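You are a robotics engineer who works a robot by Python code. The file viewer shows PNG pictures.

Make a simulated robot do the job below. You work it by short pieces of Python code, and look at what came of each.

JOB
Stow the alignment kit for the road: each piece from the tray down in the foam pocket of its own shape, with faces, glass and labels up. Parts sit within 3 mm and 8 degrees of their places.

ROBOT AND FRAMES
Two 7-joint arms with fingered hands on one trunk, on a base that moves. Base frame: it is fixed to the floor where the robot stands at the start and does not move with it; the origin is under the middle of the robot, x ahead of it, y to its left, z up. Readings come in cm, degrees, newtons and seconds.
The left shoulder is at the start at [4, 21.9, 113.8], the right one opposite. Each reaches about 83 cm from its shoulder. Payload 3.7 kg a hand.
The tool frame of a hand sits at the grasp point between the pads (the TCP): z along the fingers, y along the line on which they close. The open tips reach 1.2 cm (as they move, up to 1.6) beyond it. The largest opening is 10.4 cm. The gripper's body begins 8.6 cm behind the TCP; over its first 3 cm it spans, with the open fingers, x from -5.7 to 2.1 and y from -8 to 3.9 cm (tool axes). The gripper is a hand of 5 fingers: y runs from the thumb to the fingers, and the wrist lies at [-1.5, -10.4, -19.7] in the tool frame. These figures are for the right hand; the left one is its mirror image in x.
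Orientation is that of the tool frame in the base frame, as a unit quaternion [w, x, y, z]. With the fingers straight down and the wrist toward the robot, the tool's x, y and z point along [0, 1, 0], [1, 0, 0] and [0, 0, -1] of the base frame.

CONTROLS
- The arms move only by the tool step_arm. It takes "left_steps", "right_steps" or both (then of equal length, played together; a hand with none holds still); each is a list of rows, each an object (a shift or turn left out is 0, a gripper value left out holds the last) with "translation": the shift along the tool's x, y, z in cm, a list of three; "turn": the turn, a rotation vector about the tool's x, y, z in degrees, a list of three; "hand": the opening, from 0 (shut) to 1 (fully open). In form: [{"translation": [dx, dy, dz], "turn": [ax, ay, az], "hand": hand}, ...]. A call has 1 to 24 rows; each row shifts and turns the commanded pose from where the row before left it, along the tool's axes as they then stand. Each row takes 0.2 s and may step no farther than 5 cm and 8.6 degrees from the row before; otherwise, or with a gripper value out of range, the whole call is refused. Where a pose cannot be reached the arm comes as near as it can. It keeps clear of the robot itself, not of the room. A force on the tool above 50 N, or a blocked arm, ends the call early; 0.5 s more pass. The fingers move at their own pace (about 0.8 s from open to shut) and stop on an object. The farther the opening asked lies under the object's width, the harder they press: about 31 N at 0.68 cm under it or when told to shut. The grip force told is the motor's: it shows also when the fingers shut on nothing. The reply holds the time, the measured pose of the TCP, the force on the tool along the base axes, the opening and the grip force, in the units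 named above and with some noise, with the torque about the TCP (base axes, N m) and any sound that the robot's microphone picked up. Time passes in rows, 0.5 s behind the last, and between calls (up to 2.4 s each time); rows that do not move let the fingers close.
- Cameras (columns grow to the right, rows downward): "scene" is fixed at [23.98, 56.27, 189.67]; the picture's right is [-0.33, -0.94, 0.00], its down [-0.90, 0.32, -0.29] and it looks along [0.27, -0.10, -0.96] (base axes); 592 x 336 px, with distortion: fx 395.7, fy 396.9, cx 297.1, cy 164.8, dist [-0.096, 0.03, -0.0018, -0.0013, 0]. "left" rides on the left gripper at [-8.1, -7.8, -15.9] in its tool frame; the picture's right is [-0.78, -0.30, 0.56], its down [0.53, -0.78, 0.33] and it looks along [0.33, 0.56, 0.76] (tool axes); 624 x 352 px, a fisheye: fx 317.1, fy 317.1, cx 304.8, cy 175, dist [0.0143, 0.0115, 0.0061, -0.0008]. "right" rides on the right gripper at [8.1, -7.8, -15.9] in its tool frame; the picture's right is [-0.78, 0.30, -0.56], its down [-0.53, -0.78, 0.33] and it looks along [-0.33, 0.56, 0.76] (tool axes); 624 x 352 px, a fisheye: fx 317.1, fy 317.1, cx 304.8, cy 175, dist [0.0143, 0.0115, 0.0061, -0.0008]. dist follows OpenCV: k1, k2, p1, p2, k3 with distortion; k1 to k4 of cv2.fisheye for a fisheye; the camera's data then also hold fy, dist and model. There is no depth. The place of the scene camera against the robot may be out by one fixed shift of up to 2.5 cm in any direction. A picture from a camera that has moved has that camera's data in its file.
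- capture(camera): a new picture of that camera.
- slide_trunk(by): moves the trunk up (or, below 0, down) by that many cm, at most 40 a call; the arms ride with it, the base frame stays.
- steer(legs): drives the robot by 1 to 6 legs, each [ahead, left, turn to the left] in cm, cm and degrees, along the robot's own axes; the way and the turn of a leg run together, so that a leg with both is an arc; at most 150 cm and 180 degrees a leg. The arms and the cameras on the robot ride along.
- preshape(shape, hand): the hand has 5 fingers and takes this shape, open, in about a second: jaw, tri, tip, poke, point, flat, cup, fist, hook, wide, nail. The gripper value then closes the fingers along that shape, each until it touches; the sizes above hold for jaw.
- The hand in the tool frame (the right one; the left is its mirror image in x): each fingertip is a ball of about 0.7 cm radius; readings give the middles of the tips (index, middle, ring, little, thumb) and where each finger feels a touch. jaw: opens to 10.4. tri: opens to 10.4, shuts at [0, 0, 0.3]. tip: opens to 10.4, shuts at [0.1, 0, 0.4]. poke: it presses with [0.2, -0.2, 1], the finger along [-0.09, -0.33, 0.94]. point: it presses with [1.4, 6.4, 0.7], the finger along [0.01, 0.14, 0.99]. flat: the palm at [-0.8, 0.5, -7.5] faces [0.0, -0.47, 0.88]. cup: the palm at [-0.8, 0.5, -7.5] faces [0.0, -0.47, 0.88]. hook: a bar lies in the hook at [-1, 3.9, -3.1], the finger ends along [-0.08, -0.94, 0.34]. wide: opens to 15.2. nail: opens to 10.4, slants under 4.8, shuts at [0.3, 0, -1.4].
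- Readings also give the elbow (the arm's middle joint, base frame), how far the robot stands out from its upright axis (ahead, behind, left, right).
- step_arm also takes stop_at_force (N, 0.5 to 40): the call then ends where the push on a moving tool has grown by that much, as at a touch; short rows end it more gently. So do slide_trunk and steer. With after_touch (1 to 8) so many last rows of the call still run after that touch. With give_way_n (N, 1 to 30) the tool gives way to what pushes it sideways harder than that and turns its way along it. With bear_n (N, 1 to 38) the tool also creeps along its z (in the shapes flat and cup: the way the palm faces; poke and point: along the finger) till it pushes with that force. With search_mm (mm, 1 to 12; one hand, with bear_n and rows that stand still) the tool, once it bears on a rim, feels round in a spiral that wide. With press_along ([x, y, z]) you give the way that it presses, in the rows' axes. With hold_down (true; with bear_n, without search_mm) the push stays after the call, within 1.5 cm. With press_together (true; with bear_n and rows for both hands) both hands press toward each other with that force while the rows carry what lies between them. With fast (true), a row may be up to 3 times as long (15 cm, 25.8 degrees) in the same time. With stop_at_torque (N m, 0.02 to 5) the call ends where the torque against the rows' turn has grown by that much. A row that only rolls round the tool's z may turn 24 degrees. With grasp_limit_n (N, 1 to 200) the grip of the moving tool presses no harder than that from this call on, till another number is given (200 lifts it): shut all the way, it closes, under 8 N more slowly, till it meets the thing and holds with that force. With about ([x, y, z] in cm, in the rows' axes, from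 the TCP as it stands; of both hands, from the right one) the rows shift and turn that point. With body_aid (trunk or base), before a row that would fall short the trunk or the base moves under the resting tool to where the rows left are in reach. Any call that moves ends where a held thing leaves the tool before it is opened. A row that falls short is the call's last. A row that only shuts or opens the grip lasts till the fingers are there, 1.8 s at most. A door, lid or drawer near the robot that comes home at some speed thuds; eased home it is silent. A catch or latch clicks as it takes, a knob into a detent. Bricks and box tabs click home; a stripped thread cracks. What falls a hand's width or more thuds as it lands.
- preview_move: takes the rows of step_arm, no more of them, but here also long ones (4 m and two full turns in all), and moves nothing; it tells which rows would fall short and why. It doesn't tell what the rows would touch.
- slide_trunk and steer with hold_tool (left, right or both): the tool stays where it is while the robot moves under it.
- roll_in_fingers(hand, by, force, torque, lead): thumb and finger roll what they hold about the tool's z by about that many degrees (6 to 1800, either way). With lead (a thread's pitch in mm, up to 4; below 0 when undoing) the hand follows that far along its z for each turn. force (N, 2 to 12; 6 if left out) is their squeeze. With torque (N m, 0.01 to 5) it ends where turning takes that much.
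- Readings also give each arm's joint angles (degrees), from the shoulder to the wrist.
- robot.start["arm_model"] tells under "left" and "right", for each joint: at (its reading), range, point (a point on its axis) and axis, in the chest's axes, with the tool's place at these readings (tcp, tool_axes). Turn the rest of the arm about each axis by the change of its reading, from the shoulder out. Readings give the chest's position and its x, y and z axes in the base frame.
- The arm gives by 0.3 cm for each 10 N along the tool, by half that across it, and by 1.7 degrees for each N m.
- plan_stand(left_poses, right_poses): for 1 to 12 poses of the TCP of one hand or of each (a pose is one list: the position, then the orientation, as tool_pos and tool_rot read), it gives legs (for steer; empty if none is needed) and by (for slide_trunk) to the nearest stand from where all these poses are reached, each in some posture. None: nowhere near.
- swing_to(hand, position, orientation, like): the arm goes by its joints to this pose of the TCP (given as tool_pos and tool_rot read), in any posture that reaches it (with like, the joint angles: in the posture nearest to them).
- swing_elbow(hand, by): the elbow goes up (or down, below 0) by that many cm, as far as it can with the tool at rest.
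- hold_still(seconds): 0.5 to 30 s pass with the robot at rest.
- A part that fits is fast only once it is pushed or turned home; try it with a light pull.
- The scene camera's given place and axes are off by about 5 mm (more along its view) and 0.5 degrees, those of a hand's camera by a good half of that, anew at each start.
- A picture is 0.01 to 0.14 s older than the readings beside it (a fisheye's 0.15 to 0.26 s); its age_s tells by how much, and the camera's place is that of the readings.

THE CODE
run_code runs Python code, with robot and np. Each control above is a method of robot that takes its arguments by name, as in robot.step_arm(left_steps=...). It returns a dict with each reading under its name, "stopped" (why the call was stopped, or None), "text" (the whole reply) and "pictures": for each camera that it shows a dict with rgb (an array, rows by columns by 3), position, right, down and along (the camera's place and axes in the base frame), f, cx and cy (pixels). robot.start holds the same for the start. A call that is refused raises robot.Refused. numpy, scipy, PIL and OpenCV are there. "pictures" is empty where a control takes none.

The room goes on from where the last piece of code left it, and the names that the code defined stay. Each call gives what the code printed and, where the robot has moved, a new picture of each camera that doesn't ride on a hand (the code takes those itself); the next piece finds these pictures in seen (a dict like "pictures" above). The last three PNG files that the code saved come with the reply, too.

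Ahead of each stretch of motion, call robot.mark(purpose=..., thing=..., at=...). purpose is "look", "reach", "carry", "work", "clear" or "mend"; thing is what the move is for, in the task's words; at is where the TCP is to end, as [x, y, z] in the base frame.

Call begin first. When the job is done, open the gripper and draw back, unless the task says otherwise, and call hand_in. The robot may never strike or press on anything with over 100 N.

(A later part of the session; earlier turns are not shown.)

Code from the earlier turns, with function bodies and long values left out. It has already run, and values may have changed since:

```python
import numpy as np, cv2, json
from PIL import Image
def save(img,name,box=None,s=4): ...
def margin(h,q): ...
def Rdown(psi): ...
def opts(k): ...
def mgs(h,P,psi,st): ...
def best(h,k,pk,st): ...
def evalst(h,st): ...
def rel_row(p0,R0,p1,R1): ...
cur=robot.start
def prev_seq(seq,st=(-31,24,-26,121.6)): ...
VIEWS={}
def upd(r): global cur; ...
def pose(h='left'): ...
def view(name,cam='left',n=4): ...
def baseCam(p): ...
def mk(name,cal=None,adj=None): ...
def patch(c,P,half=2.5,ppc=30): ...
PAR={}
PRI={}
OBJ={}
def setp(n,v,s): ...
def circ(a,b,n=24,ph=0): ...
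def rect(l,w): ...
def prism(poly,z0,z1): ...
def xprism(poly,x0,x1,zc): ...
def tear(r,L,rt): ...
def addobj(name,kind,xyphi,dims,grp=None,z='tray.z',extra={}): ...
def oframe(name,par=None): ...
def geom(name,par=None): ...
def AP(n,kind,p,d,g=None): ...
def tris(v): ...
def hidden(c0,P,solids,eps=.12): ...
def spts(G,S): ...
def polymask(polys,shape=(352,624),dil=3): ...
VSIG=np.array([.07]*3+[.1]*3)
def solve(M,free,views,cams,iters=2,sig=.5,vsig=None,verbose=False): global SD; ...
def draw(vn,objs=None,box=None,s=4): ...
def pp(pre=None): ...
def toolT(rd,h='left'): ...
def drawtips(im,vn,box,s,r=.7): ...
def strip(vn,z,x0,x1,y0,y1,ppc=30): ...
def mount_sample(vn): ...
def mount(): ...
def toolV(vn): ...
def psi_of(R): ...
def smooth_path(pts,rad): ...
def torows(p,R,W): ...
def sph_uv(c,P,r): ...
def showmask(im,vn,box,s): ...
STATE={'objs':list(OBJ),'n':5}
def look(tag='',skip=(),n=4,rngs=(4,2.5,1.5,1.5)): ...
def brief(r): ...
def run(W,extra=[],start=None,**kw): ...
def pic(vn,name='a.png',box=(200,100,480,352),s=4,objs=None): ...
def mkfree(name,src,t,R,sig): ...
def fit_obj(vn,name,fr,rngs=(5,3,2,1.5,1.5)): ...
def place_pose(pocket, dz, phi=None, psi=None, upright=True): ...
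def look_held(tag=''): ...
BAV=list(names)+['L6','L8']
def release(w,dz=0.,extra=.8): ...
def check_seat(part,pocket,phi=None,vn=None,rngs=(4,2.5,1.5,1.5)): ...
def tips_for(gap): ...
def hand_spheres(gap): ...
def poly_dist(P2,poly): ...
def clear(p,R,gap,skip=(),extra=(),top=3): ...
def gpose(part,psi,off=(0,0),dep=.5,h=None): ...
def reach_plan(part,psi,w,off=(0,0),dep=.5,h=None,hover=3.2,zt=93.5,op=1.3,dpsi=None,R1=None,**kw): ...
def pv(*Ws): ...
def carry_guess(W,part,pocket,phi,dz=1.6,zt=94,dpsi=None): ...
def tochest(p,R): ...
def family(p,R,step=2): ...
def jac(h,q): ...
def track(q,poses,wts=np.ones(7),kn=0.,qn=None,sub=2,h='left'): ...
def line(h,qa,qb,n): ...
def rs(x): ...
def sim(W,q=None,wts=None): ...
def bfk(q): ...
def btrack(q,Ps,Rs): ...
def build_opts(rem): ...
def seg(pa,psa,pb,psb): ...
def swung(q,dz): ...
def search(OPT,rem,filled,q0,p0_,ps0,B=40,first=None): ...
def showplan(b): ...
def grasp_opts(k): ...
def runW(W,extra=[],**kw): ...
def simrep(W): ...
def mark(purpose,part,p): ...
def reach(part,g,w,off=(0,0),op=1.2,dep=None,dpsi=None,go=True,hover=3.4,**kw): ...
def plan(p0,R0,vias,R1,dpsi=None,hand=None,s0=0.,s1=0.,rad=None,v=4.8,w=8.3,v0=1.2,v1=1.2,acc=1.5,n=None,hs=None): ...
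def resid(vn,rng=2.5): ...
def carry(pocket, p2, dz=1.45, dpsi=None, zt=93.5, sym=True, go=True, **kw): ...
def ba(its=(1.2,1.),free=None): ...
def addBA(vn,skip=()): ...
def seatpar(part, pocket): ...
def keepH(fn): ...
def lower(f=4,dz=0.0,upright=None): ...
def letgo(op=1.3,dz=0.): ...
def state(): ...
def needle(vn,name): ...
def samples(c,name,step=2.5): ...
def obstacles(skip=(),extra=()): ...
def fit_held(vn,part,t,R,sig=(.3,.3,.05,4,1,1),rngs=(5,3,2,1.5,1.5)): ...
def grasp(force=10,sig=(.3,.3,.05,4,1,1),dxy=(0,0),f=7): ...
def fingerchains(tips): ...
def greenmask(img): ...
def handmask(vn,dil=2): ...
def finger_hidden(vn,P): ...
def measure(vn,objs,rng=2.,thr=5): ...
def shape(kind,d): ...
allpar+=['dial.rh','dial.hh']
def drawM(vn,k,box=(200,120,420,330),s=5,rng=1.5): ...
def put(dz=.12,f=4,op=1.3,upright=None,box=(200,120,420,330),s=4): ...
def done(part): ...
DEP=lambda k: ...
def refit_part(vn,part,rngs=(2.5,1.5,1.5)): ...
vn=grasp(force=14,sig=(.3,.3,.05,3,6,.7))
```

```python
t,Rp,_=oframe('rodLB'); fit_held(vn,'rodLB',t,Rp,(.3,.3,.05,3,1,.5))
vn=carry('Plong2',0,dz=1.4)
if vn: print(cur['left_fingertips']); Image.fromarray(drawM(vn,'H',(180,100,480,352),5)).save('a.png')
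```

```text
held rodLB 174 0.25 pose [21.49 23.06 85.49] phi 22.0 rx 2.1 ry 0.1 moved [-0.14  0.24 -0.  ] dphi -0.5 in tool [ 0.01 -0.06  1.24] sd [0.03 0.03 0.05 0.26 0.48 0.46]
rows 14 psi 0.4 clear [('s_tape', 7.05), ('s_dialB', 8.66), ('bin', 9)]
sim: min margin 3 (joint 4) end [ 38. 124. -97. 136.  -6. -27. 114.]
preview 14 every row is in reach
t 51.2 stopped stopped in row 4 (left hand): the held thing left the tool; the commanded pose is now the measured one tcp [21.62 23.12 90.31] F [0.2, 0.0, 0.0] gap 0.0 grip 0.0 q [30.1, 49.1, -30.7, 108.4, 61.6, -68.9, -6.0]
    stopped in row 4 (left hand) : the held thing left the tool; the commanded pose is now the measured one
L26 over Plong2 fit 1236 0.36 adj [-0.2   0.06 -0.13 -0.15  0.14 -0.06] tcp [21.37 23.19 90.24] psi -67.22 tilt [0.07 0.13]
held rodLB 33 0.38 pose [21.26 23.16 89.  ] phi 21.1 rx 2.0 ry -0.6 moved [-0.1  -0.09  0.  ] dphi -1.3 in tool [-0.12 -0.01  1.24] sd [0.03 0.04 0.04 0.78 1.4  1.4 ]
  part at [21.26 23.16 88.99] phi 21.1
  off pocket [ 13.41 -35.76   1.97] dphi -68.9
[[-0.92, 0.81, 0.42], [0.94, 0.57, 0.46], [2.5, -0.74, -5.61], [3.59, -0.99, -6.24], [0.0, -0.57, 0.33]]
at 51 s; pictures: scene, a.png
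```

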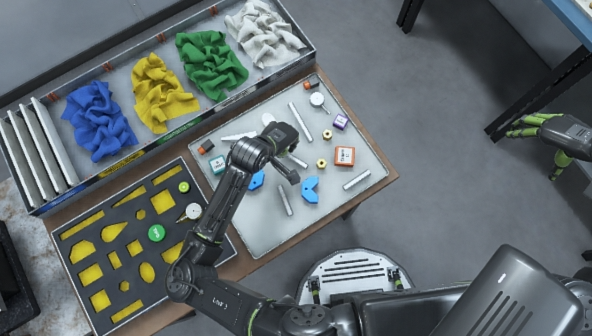

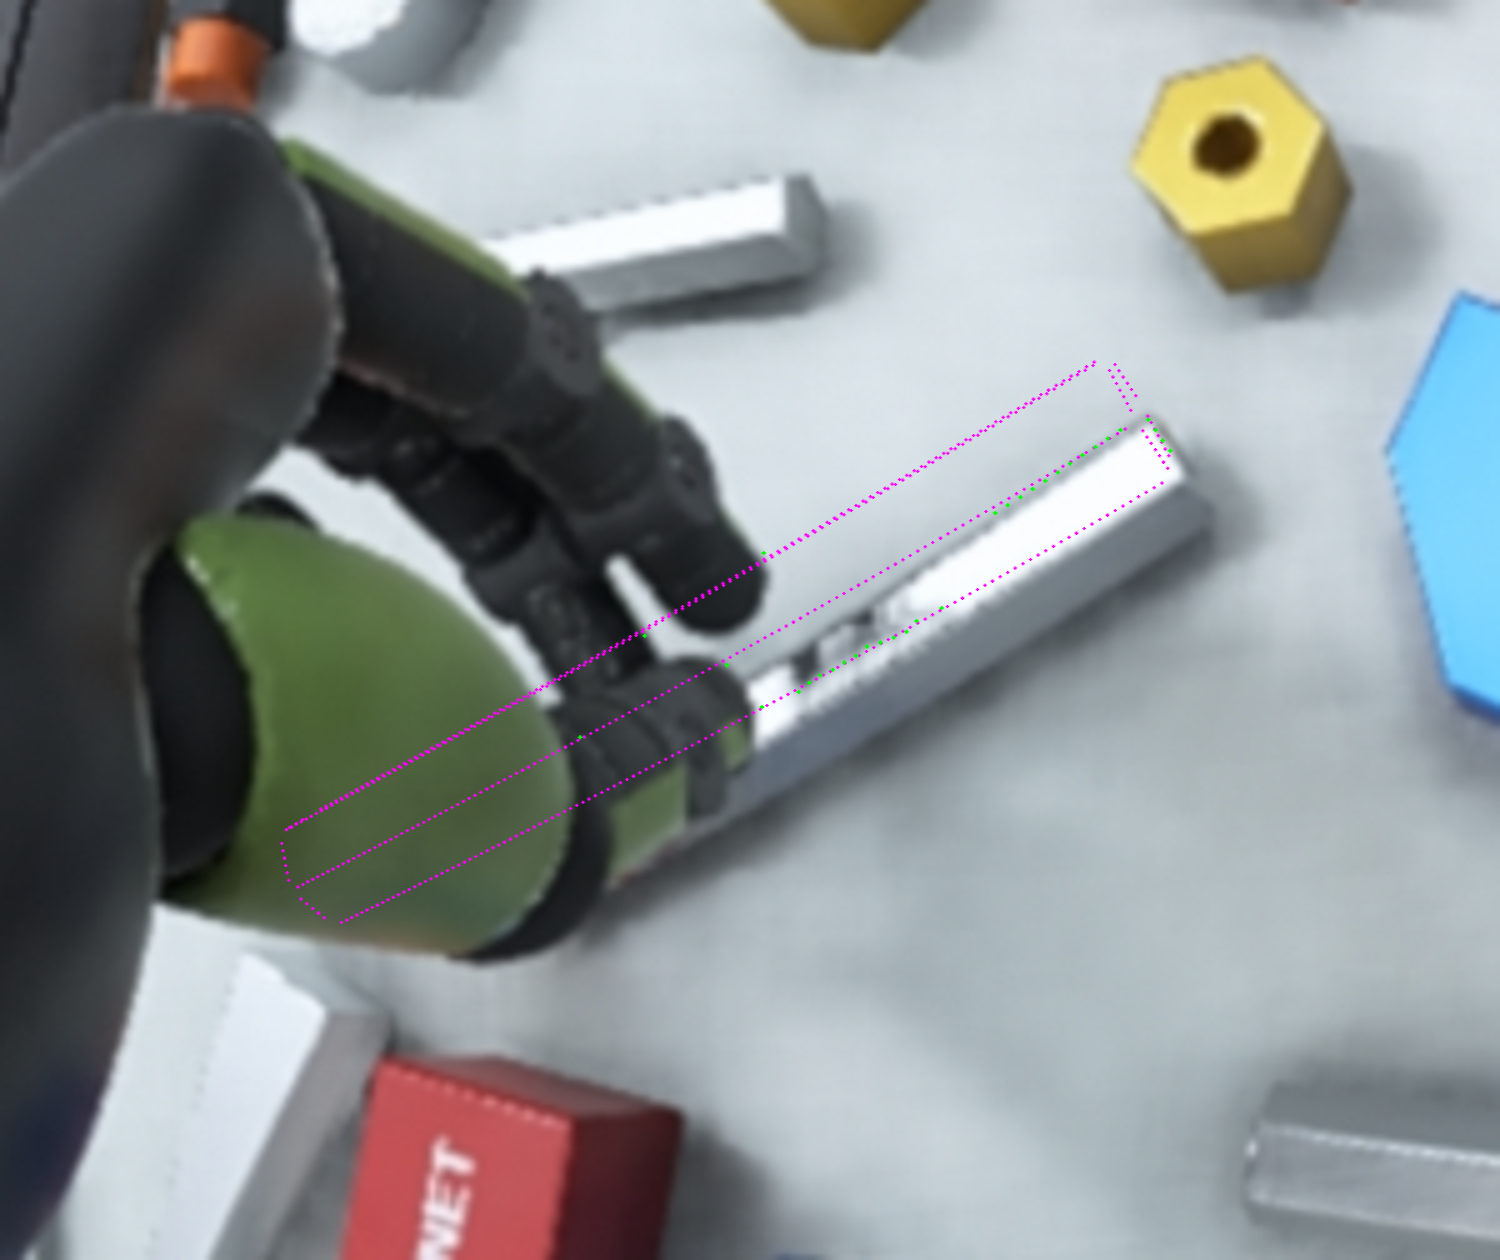

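```python
STATE['objs'].append('rodLB'); VIEWS['L26']['objs']=[k for k in VIEWS['L26']['objs'] if k!='H']
# keep the old pose of the rod for the old views
import copy
def retire(part):
    old=part+'_old%d'%len(OBJ); OBJ[old]=copy.deepcopy(OBJ[part])
    for k in('x','y','phi'): PAR[old+'.'+k]=PAR[part+'.'+k]; PRI[old+'.'+k]=(PAR[part+'.'+k],.3); OBJ[old]['m'][k]=old+'.'+k; allpar.append(old+'.'+k)
    for v in BAV: VIEWS[v]['objs']=[old if k==part else k for k in VIEWS[v]['objs']]
retire('rodLB'); PAR['rodLB.x'],PAR['rodLB.y']=21.49,23.06
mark('mend','rodLB',[21.5,23,86.7])
r=upd(robot.preshape(shape='nail',hand='left')); brief(r); print(r['left_fingertips'])
vn=look('rod after slip',skip=['rodLB']); refit_part(vn,'rodLB',(6,4,2.5,1.5,1.5)); pp(['rodLB'])
Image.fromarray(drawtips(drawM(vn,'rodLB',(180,100,480,352),5),vn,(180,100,480,352),5)).save('a.png')
```

```text
t 52.1 stopped None tcp [21.56 23.12 90.41] F [-0.4, 0.0, 0.2] gap 9.74 grip 0.0 q [30.1, 49.1, -30.8, 108.4, 61.6, -68.9, -6.0]
[[-0.14, 5.67, 0.35], [0.9, -0.47, -4.38], [2.5, -0.74, -5.61], [3.59, -0.99, -6.24], [0.08, -5.79, 0.22]]
L27 rod after slip fit 1169 0.35 adj [-0.09  0.02 -0.07 -0.12  0.06 -0.03] tcp [21.46 23.13 90.33] psi -67.23 tilt [0.18 0.12]
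refit rodLB 222 0.31 [0.02 0.   2.03]
rodLB x=21.51 y=23.06 phi=24.52
at 54 s; pictures: scene, a.png
```

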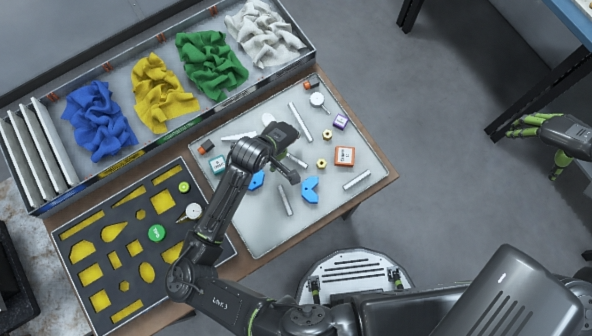

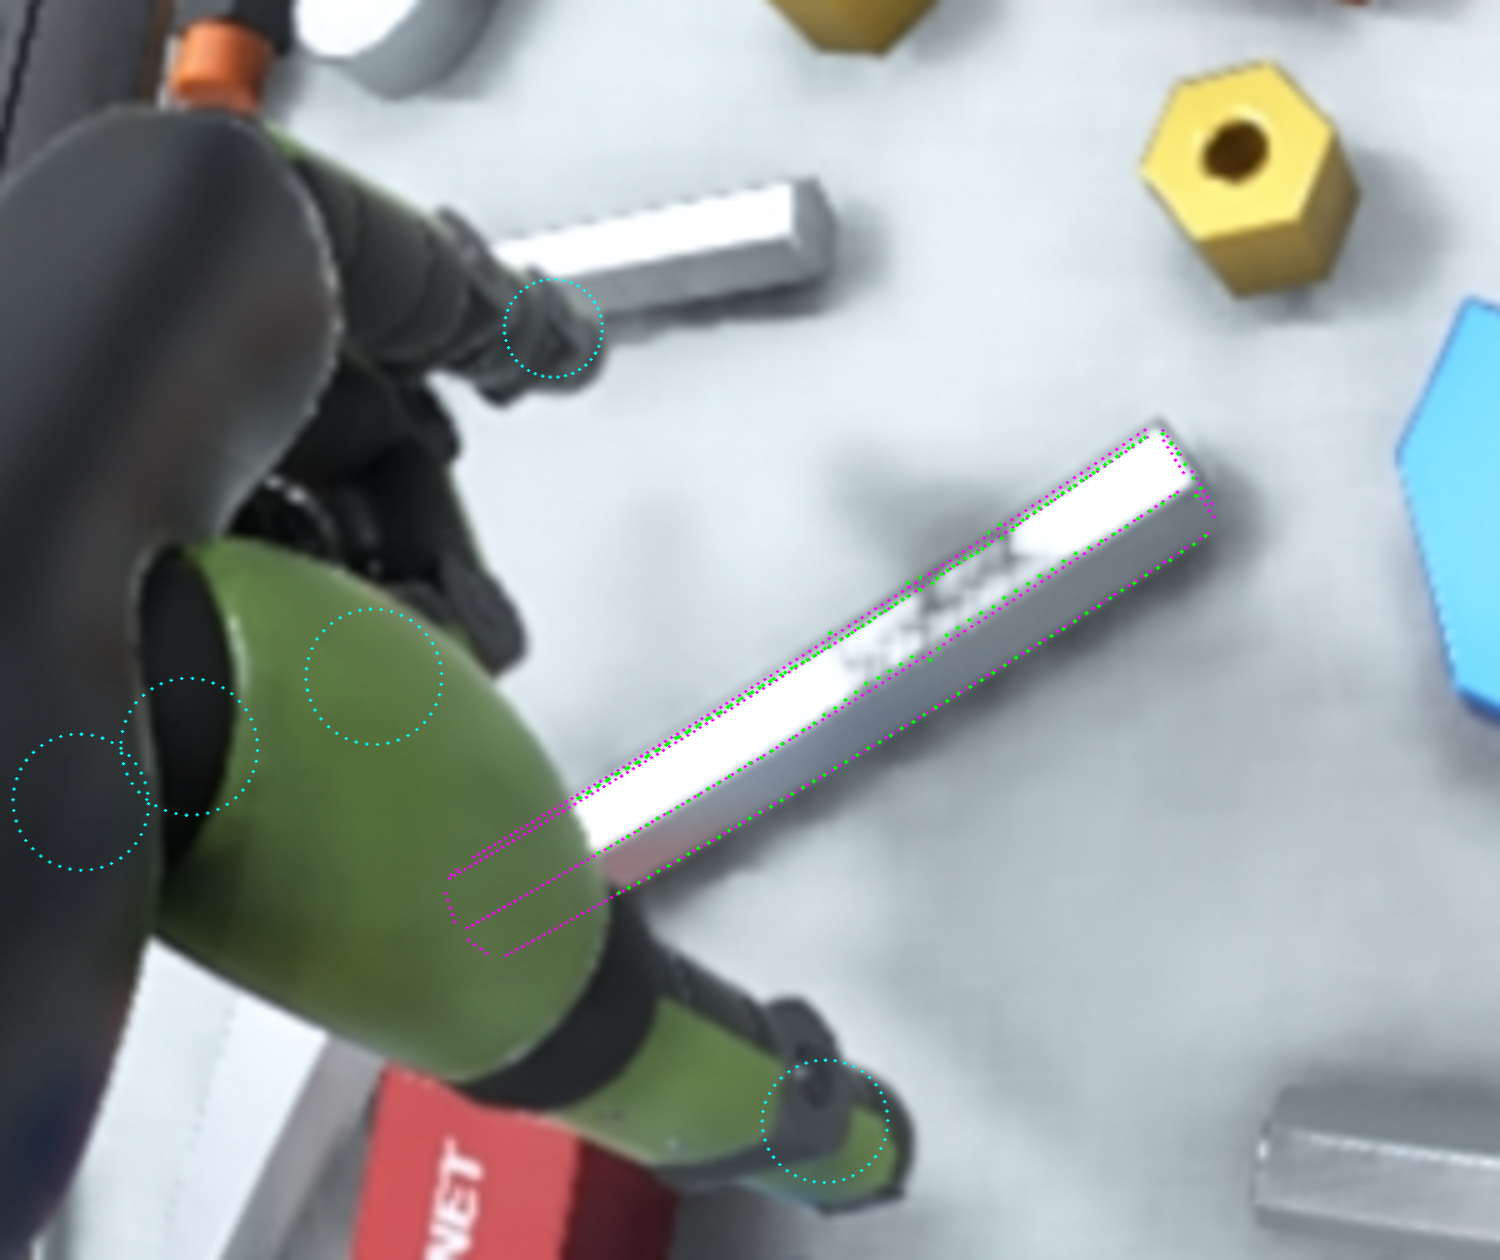

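```python
def fingerchains(tips):
    ch=[]; nail=tips[1][2]<-3
    for i in((0,) if nail else(0,1)):
        f=np.array(tips[i]); y=f[1]; k=1.+(.35-f[2])*.35 if nail else 1
        ch.append([(f,.72),(f+[0,(1.3-.17*y)*k,-1.9/k],.85),(np.array([f[0],2.55+.5*y,-3.9]),.95),(np.array([f[0],3.6,-7.0]),.9)])
    if nail: ch.append([(np.array([.9,-.4,-4.4]),.8),(np.array([.9,1.4,-3.4]),.9),(np.array([.9,3.3,-3.8]),1.),(np.array([.9,3.6,-7.]),1.)])
    f=np.array(tips[4]); y=-f[1]; k=1.+(.3-f[2])*.25 if nail else 1
    ch.append([(f,.85),(f+[0,(-1.55+.22*y)*k,-1.6/k],.85),(np.array([0,-3.1-.42*y,-3.6]),1.0),(np.array([.1,-3.4-.25*y,-5.5]),1.6),(np.array([-.3,-2.7-.2*y,-7.6]),1.5)])
    return ch
p,R=STATE['pose']; t,Rp,d=oframe('rodLB'); Rg=Rdown(d['phi']-90); gp=np.r_[t[:2],87.7]-Rg@[-.2,0,0]
W=plan(p,R,[gp],Rg,hand=(.6,.275),hs=(0,1.0)); print(len(W))
r=run(W,extra=[{}]); print(r['left_fingertips'])
vn=look('nail over rod',skip=['rodLB']); refit_part(vn,'rodLB')
Image.fromarray(drawtips(drawM(vn,'rodLB',(180,100,480,352),5),vn,(180,100,480,352),5)).save('a.png')
```

```text
3
t 57.2 stopped None tcp [21.77 23.12 87.76] F [0.1, -0.1, -0.3] gap 3.68 grip 0.0 q [27.7, 48.0, -31.6, 106.2, 58.7, -65.7, -5.7]
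[[-0.26, 2.3, -1.42], [0.87, -0.42, -4.68], [2.5, -0.74, -5.61], [3.59, -0.99, -6.24], [-0.22, -2.56, -1.51]]
L28 nail over rod fit 1268 0.41 adj [ 0.01  0.12  0.02  0.04  0.08 -0.02] tcp [21.71 23.12 87.69] psi -65.42 tilt [-0.05  0.29]
refit rodLB 212 0.41 [ 0.01 -0.01 -0.22]
at 57 s; pictures: scene, a.png
```

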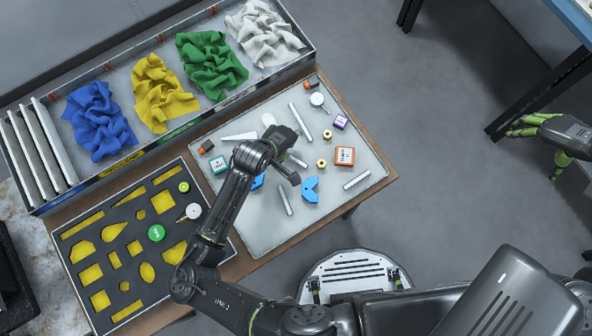

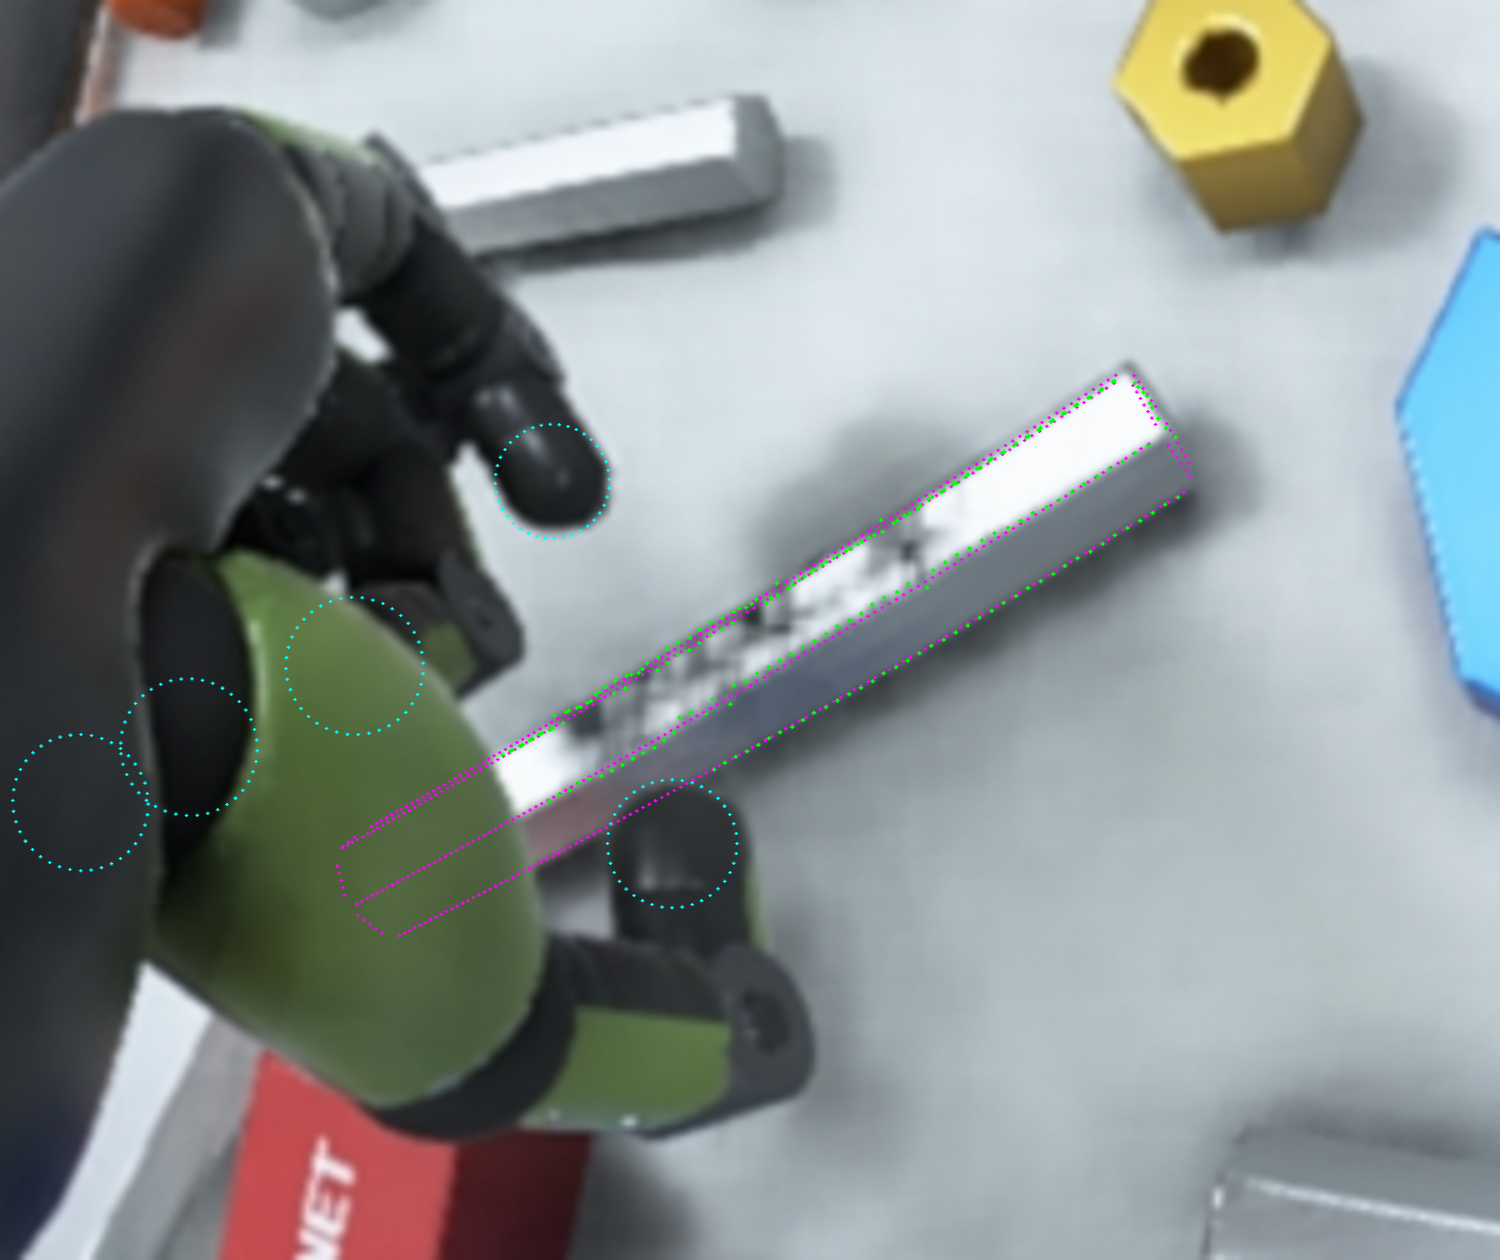

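```python
p,R=STATE['pose']; t,Rp,d=oframe('rodLB'); Rg=Rdown(d['phi']-90); gp=np.r_[t[:2],PAR['tray.z']-.7+.45]-Rg@[-.24,-.1,0]; print(gp-p)
dz=p[2]-gp[2]; W=[(np.r_[gp[:2],gp[2]+z],Rg,None) for z in(dz*.7,dz*.35,dz*.1,0)]
r=run(W,stop_at_force=4); print(r['left_fingertips'])
vn=look('nail down',skip=['rodLB']); im1=drawtips(drawM(vn,'rodLB',(180,100,480,352),3),vn,(180,100,480,352),3)
Image.fromarray(im1).save('a.png')
```

```text
[ 0.06 -0.06 -2.45]
t 58.8 stopped None tcp [21.94 23.2  85.28] F [0.7, 0.2, 0.1] gap 2.88 grip 0.0 q [25.5, 47.2, -32.2, 103.8, 58.3, -61.9, -8.4]
[[-0.13, 2.2, -1.45], [0.87, -0.42, -4.68], [2.49, -0.65, -5.53], [3.71, -0.96, -6.17], [-0.19, -2.23, -1.51]]
L29 nail down fit 1165 0.41 adj [-0.02  0.05  0.02 -0.15  0.05  0.02] tcp [21.81 23.15 85.37] psi -65.93 tilt [ 0.13 -0.44]
at 59 s; pictures: scene, a.png
```

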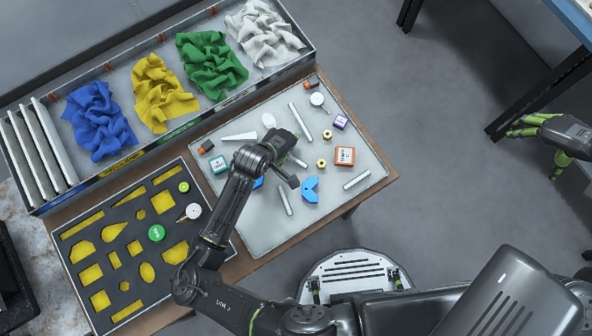

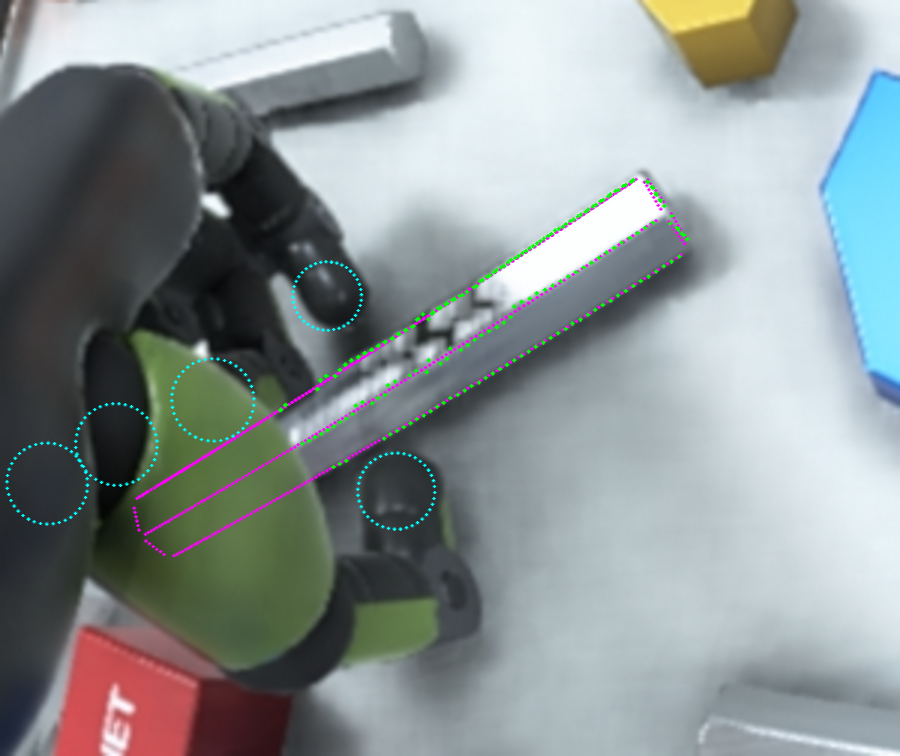

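```python
c=mk('L28'); t,R=toolV('L28')
for px in((284.5,229),(280,234),(273,214),(277,222)):
    d=c.ray(np.array(px,float))@R; o=(c.pos-t)@R; print(px,[np.round(o+d*(x-o[0])/d[0],2) for x in(0.,.3,.9)])
save(np.hstack([VIEWS[v]['img'][150:300,210:350] for v in('L28','L29')]),'a.png',None,6)
save(np.clip((np.hstack([VIEWS[v]['img'][170:260,225:315] for v in('L28','L29')])/255)**.5*300,0,255),'b.png',None,9)
```

```text
(284.5, 229) [array([ 0.  , -0.24, -2.79]), array([ 0.3 ,  0.04, -2.29]), array([ 0.9 ,  0.6 , -1.29])]
(280, 234) [array([ 0.  , -0.67, -3.38]), array([ 0.3 , -0.41, -2.91]), array([ 0.9 ,  0.11, -1.95])]
(273, 214) [array([ 0.  ,  0.55, -3.47]), array([ 0.3 ,  0.86, -2.99]), array([ 0.9 ,  1.47, -2.04])]
(277, 222) [array([ 0.  ,  0.08, -3.32]), array([ 0.3 ,  0.37, -2.84]), array([ 0.9 ,  0.95, -1.87])]
at 59 s; pictures: a.png, b.png
```

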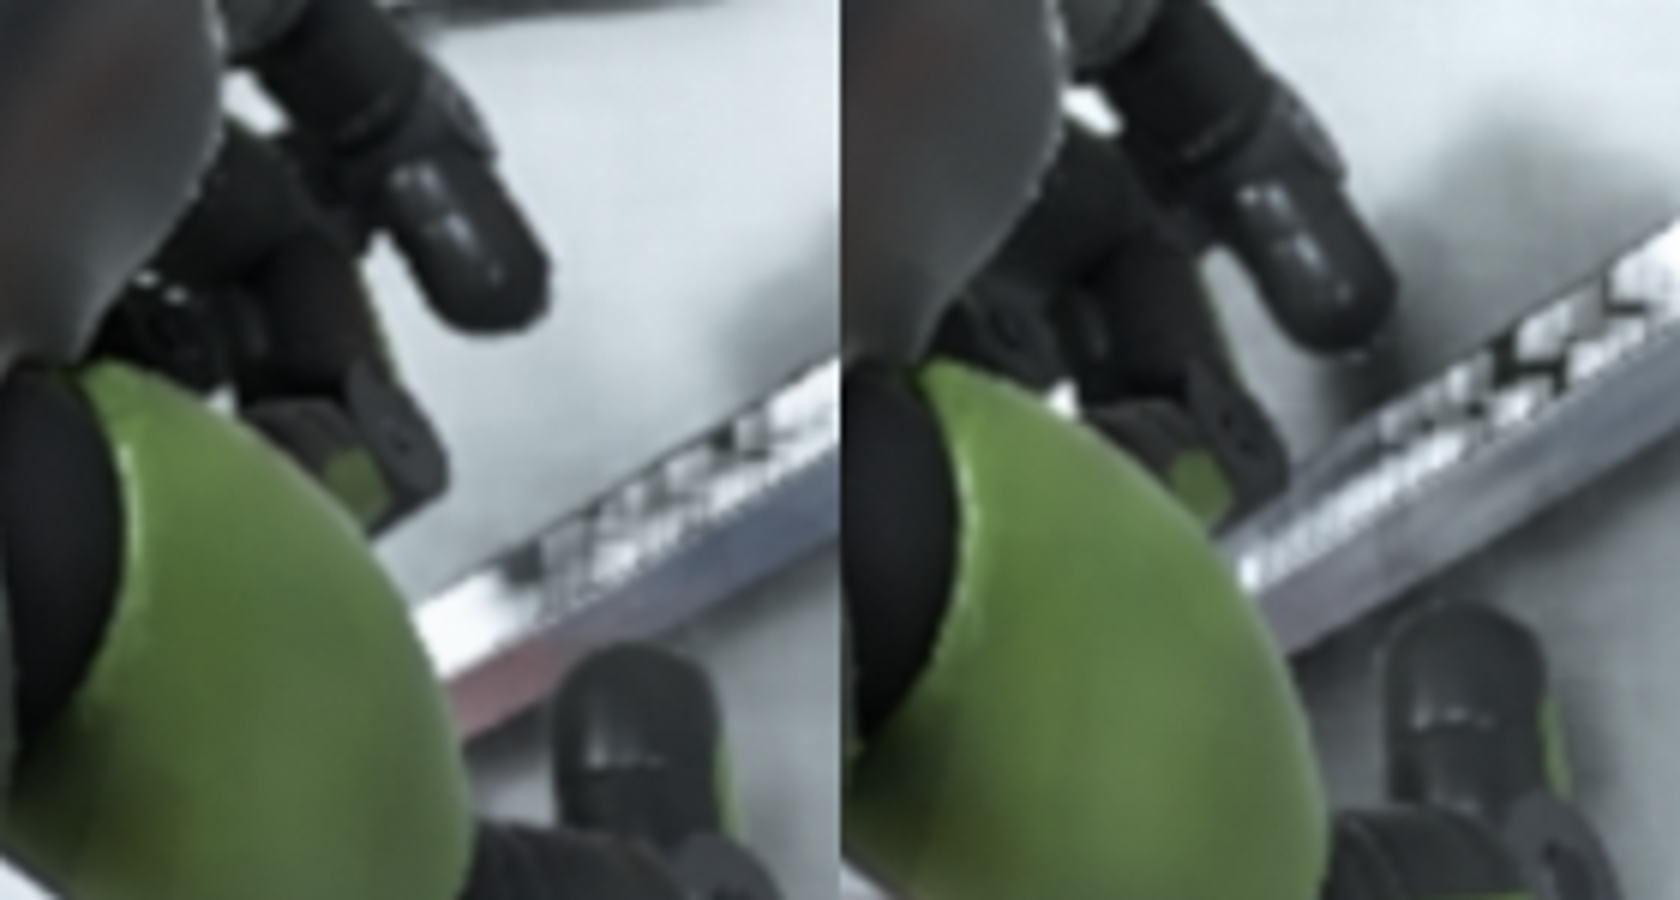

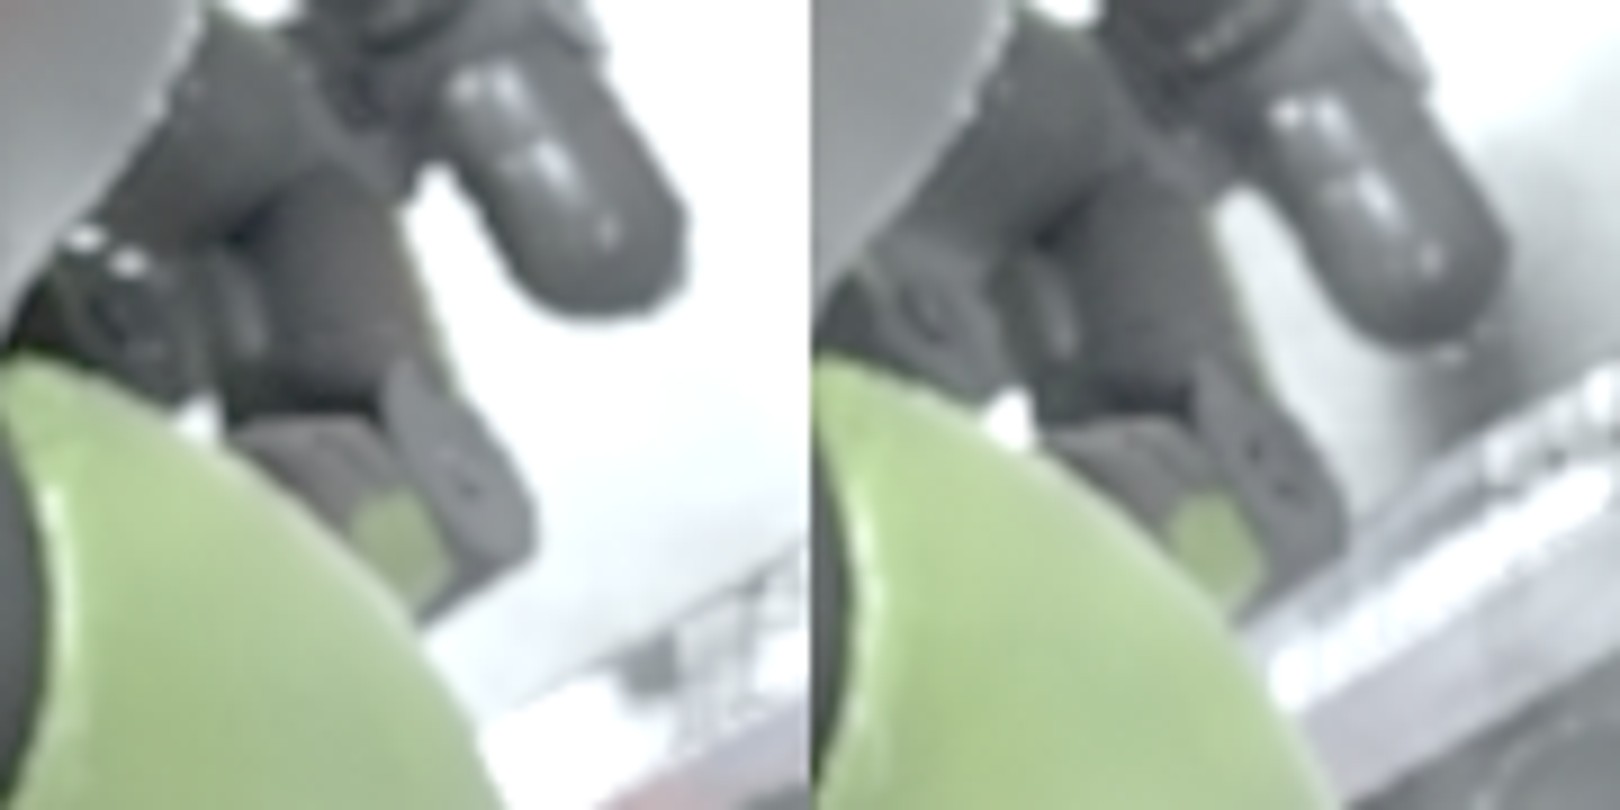

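```python
p,R=STATE['pose']; t,Rp,d=oframe('rodLB'); Rg=Rdown(d['phi']-90); gp=np.r_[t[:2],p[2]-.25]-Rg@[-.18,0,0]; print(gp-p)
r=run([(gp,Rg,None)],extra=[{},{},{'hand':0.0},{}],bear_n=3,grasp_limit_n=7); print(r['text'].split('right_tool_pos')[0])
vn=look('nail gripped',skip=['rodLB']); fit_held(vn,'rodLB',t,Rp,(.3,.3,.15,3,6,1))
Image.fromarray(drawtips(drawM(vn,'H',(180,100,480,352),5),vn,(180,100,480,352),5)).save('a.png')
```

```text
[-0.13 -0.02 -0.25]
t 61.1 stopped None tcp [21.74 23.02 84.81] F [0.1, -1.0, 2.6] gap 1.4 grip 6.4 q [25.5, 46.8, -32.8, 103.4, 57.5, -62.1, -8.3]
    left_mean force : [0.51, -0.35, 1.71]
    left_touch : [[-0.4, 1.19, -1.34], None, None, None, [-0.34, -0.95, -1.55]]
    right_mean force : [0.06, 0.2, -0.09]
t: 61.1
left_tool_pos: [58.31, 46.88, 84.81]
left_tool_rot: [-0.003, 0.948, 0.319, 0.0]
left_wrist_force: [0.1, -1.0, 2.6]
left_mean force: [0.51, -0.35, 1.71]
left_moment: [-0.06, 0.0, 0.01]
left_finger_gap: 1.4
left_gripper_force: 6.4
left_shape: nail
left_fingertips: [[-0.26, 1.29, -1.42], [0.86, -0.34, -5.4], [2.43, -0.75, -6.16], [3.53, -0.87, -6.68], [-0.26, -1.48, -1.39]]
left_touch: [[-0.4, 1.19, -1.34], -, -, -, [-0.34, -0.95, -1.55]]
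left_joint angles: [25.5, 46.8, -32.8, 103.4, 57.5, -62.1, -8.3]
left_elbow: [31.33, 75.78, 101.52]

L30 nail gripped fit 1101 0.44 adj [-0.09  0.17 -0.08 -0.06 -0.04 -0.  ] tcp [21.7  23.06 84.76] psi -65.92 tilt [0.   0.26]
held rodLB 187 0.19 pose [21.42 23.15 85.61] phi 24.4 rx -0.0 ry -0.5 moved [-0.1   0.1   0.12] dphi 0.1 in tool [-0.21 -0.21 -0.85] sd [0.04 0.05 0.09 0.45 0.54 0.81]
at 61 s; pictures: scene, a.png
```

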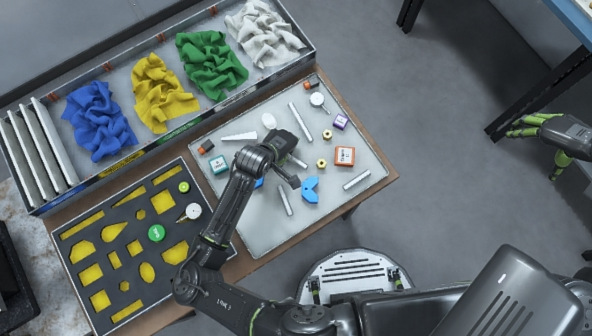

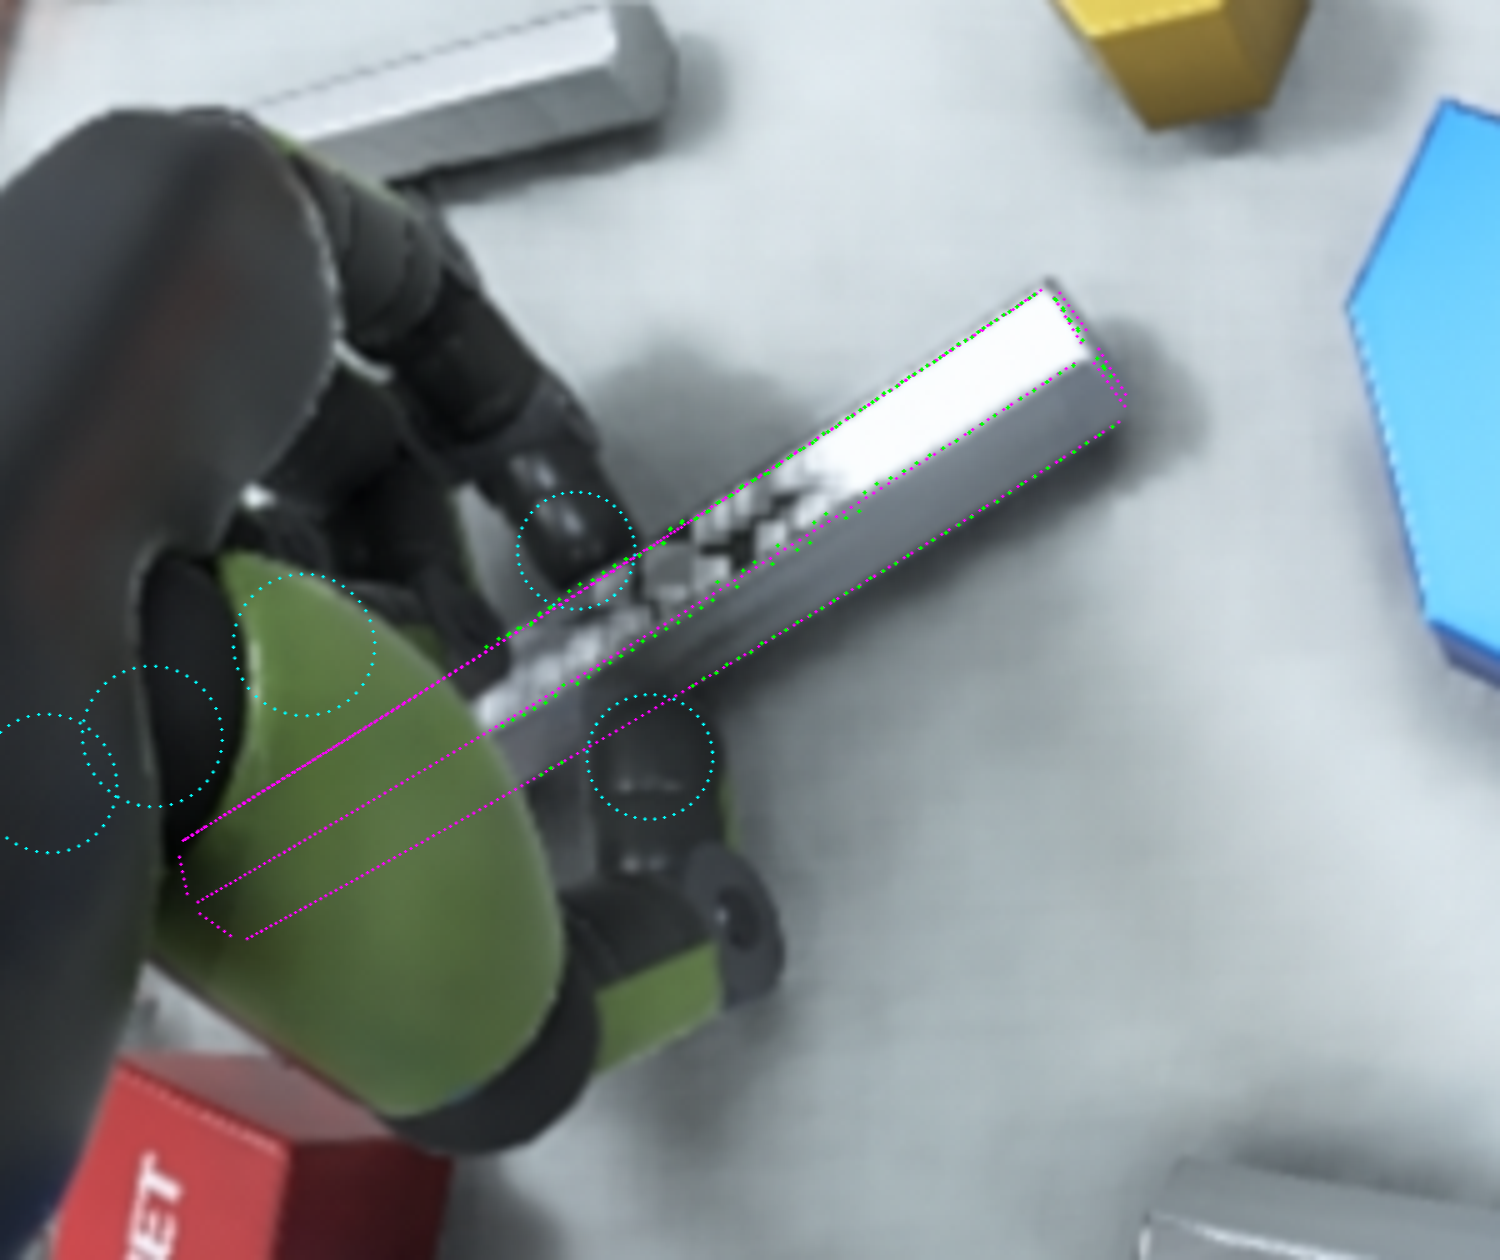

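```python
STATE['objs'].remove('rodLB'); STATE['g'].update(w=1.76)
p,R=STATE['pose']; mark('carry','rodLB',[7.85,58.9,87.1])
r=run([(p+[0,0,z],R,None) for z in(.5,1.3,2.1,2.9,3.4,3.6)],extra=[{},{}]); print(r['left_fingertips'],r['left_moment'])
def look_held(tag='',sig=(.1,.1,.04,2,1.5,1.5),rngs=(3,2,1.5,1.5)):
    vn=look(tag); tt,Rt=toolV(vn); hp,hR=STATE['inhand']; part=STATE['part']
    fit_held(vn,part,tt+Rt@hp,Rt@hR,sig=sig,rngs=rngs)
    ob=[k for k in VIEWS[vn]['objs'] if k!='H']; ih=STATE['inhand']
    solve(measure(vn,ob,1.5),[],[vn],[],sig=.4,vsig=VSIG*2); STATE['pose']=toolV(vn); tt,Rt=STATE['pose']
    mkfree('H',part,tt+Rt@ih[0],Rt@ih[1],(.1,.1,.04,2,1.5,1.5)); print('  part at',oframe('H')[0],'phi %.1f'%PAR['H.phi']); return vn
vn=look_held('lifted',sig=(.15,.15,.1,3,5,3),rngs=(5,3,2,1.5,1.5))
Image.fromarray(drawtips(drawM(vn,'H',(180,100,480,352),5),vn,(180,100,480,352),5)).save('a.png')
```

```text
t 62.8 stopped None tcp [21.79 23.13 88.28] F [0.4, -0.2, -1.2] gap 1.09 grip 7.3 q [28.2, 48.3, -31.5, 106.8, 59.5, -66.6, -5.8]
    left_mean force : [-0.02, -0.4, -2.58]
    left_touch : [[-0.31, 0.66, -1.42], None, None, None, [-0.22, -0.91, -1.06]]
    right_mean force : [-0.04, -0.12, 0.13]
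[[-0.27, 1.2, -1.34], [0.84, -0.24, -5.94], [2.46, -0.5, -6.51], [3.69, -0.63, -7.07], [-0.26, -1.48, -1.39]] [0.0, 0.02, 0.01]
L31 lifted fit 1279 0.4 adj [-0.03  0.06  0.05  0.06 -0.01  0.05] tcp [21.64 23.2  88.25] psi -65.90 tilt [-0.14  0.43]
held rodLB 147 0.17 pose [21.27 23.24 89.17] phi 23.1 rx 7.1 ry -0.6 moved [-0.09 -0.05  0.07] dphi -1.3 in tool [-0.32 -0.2  -0.92] sd [0.03 0.04 0.09 0.48 0.51 0.92]
  part at [21.27 23.25 89.17] phi 23.1
at 63 s; pictures: scene, a.png
```

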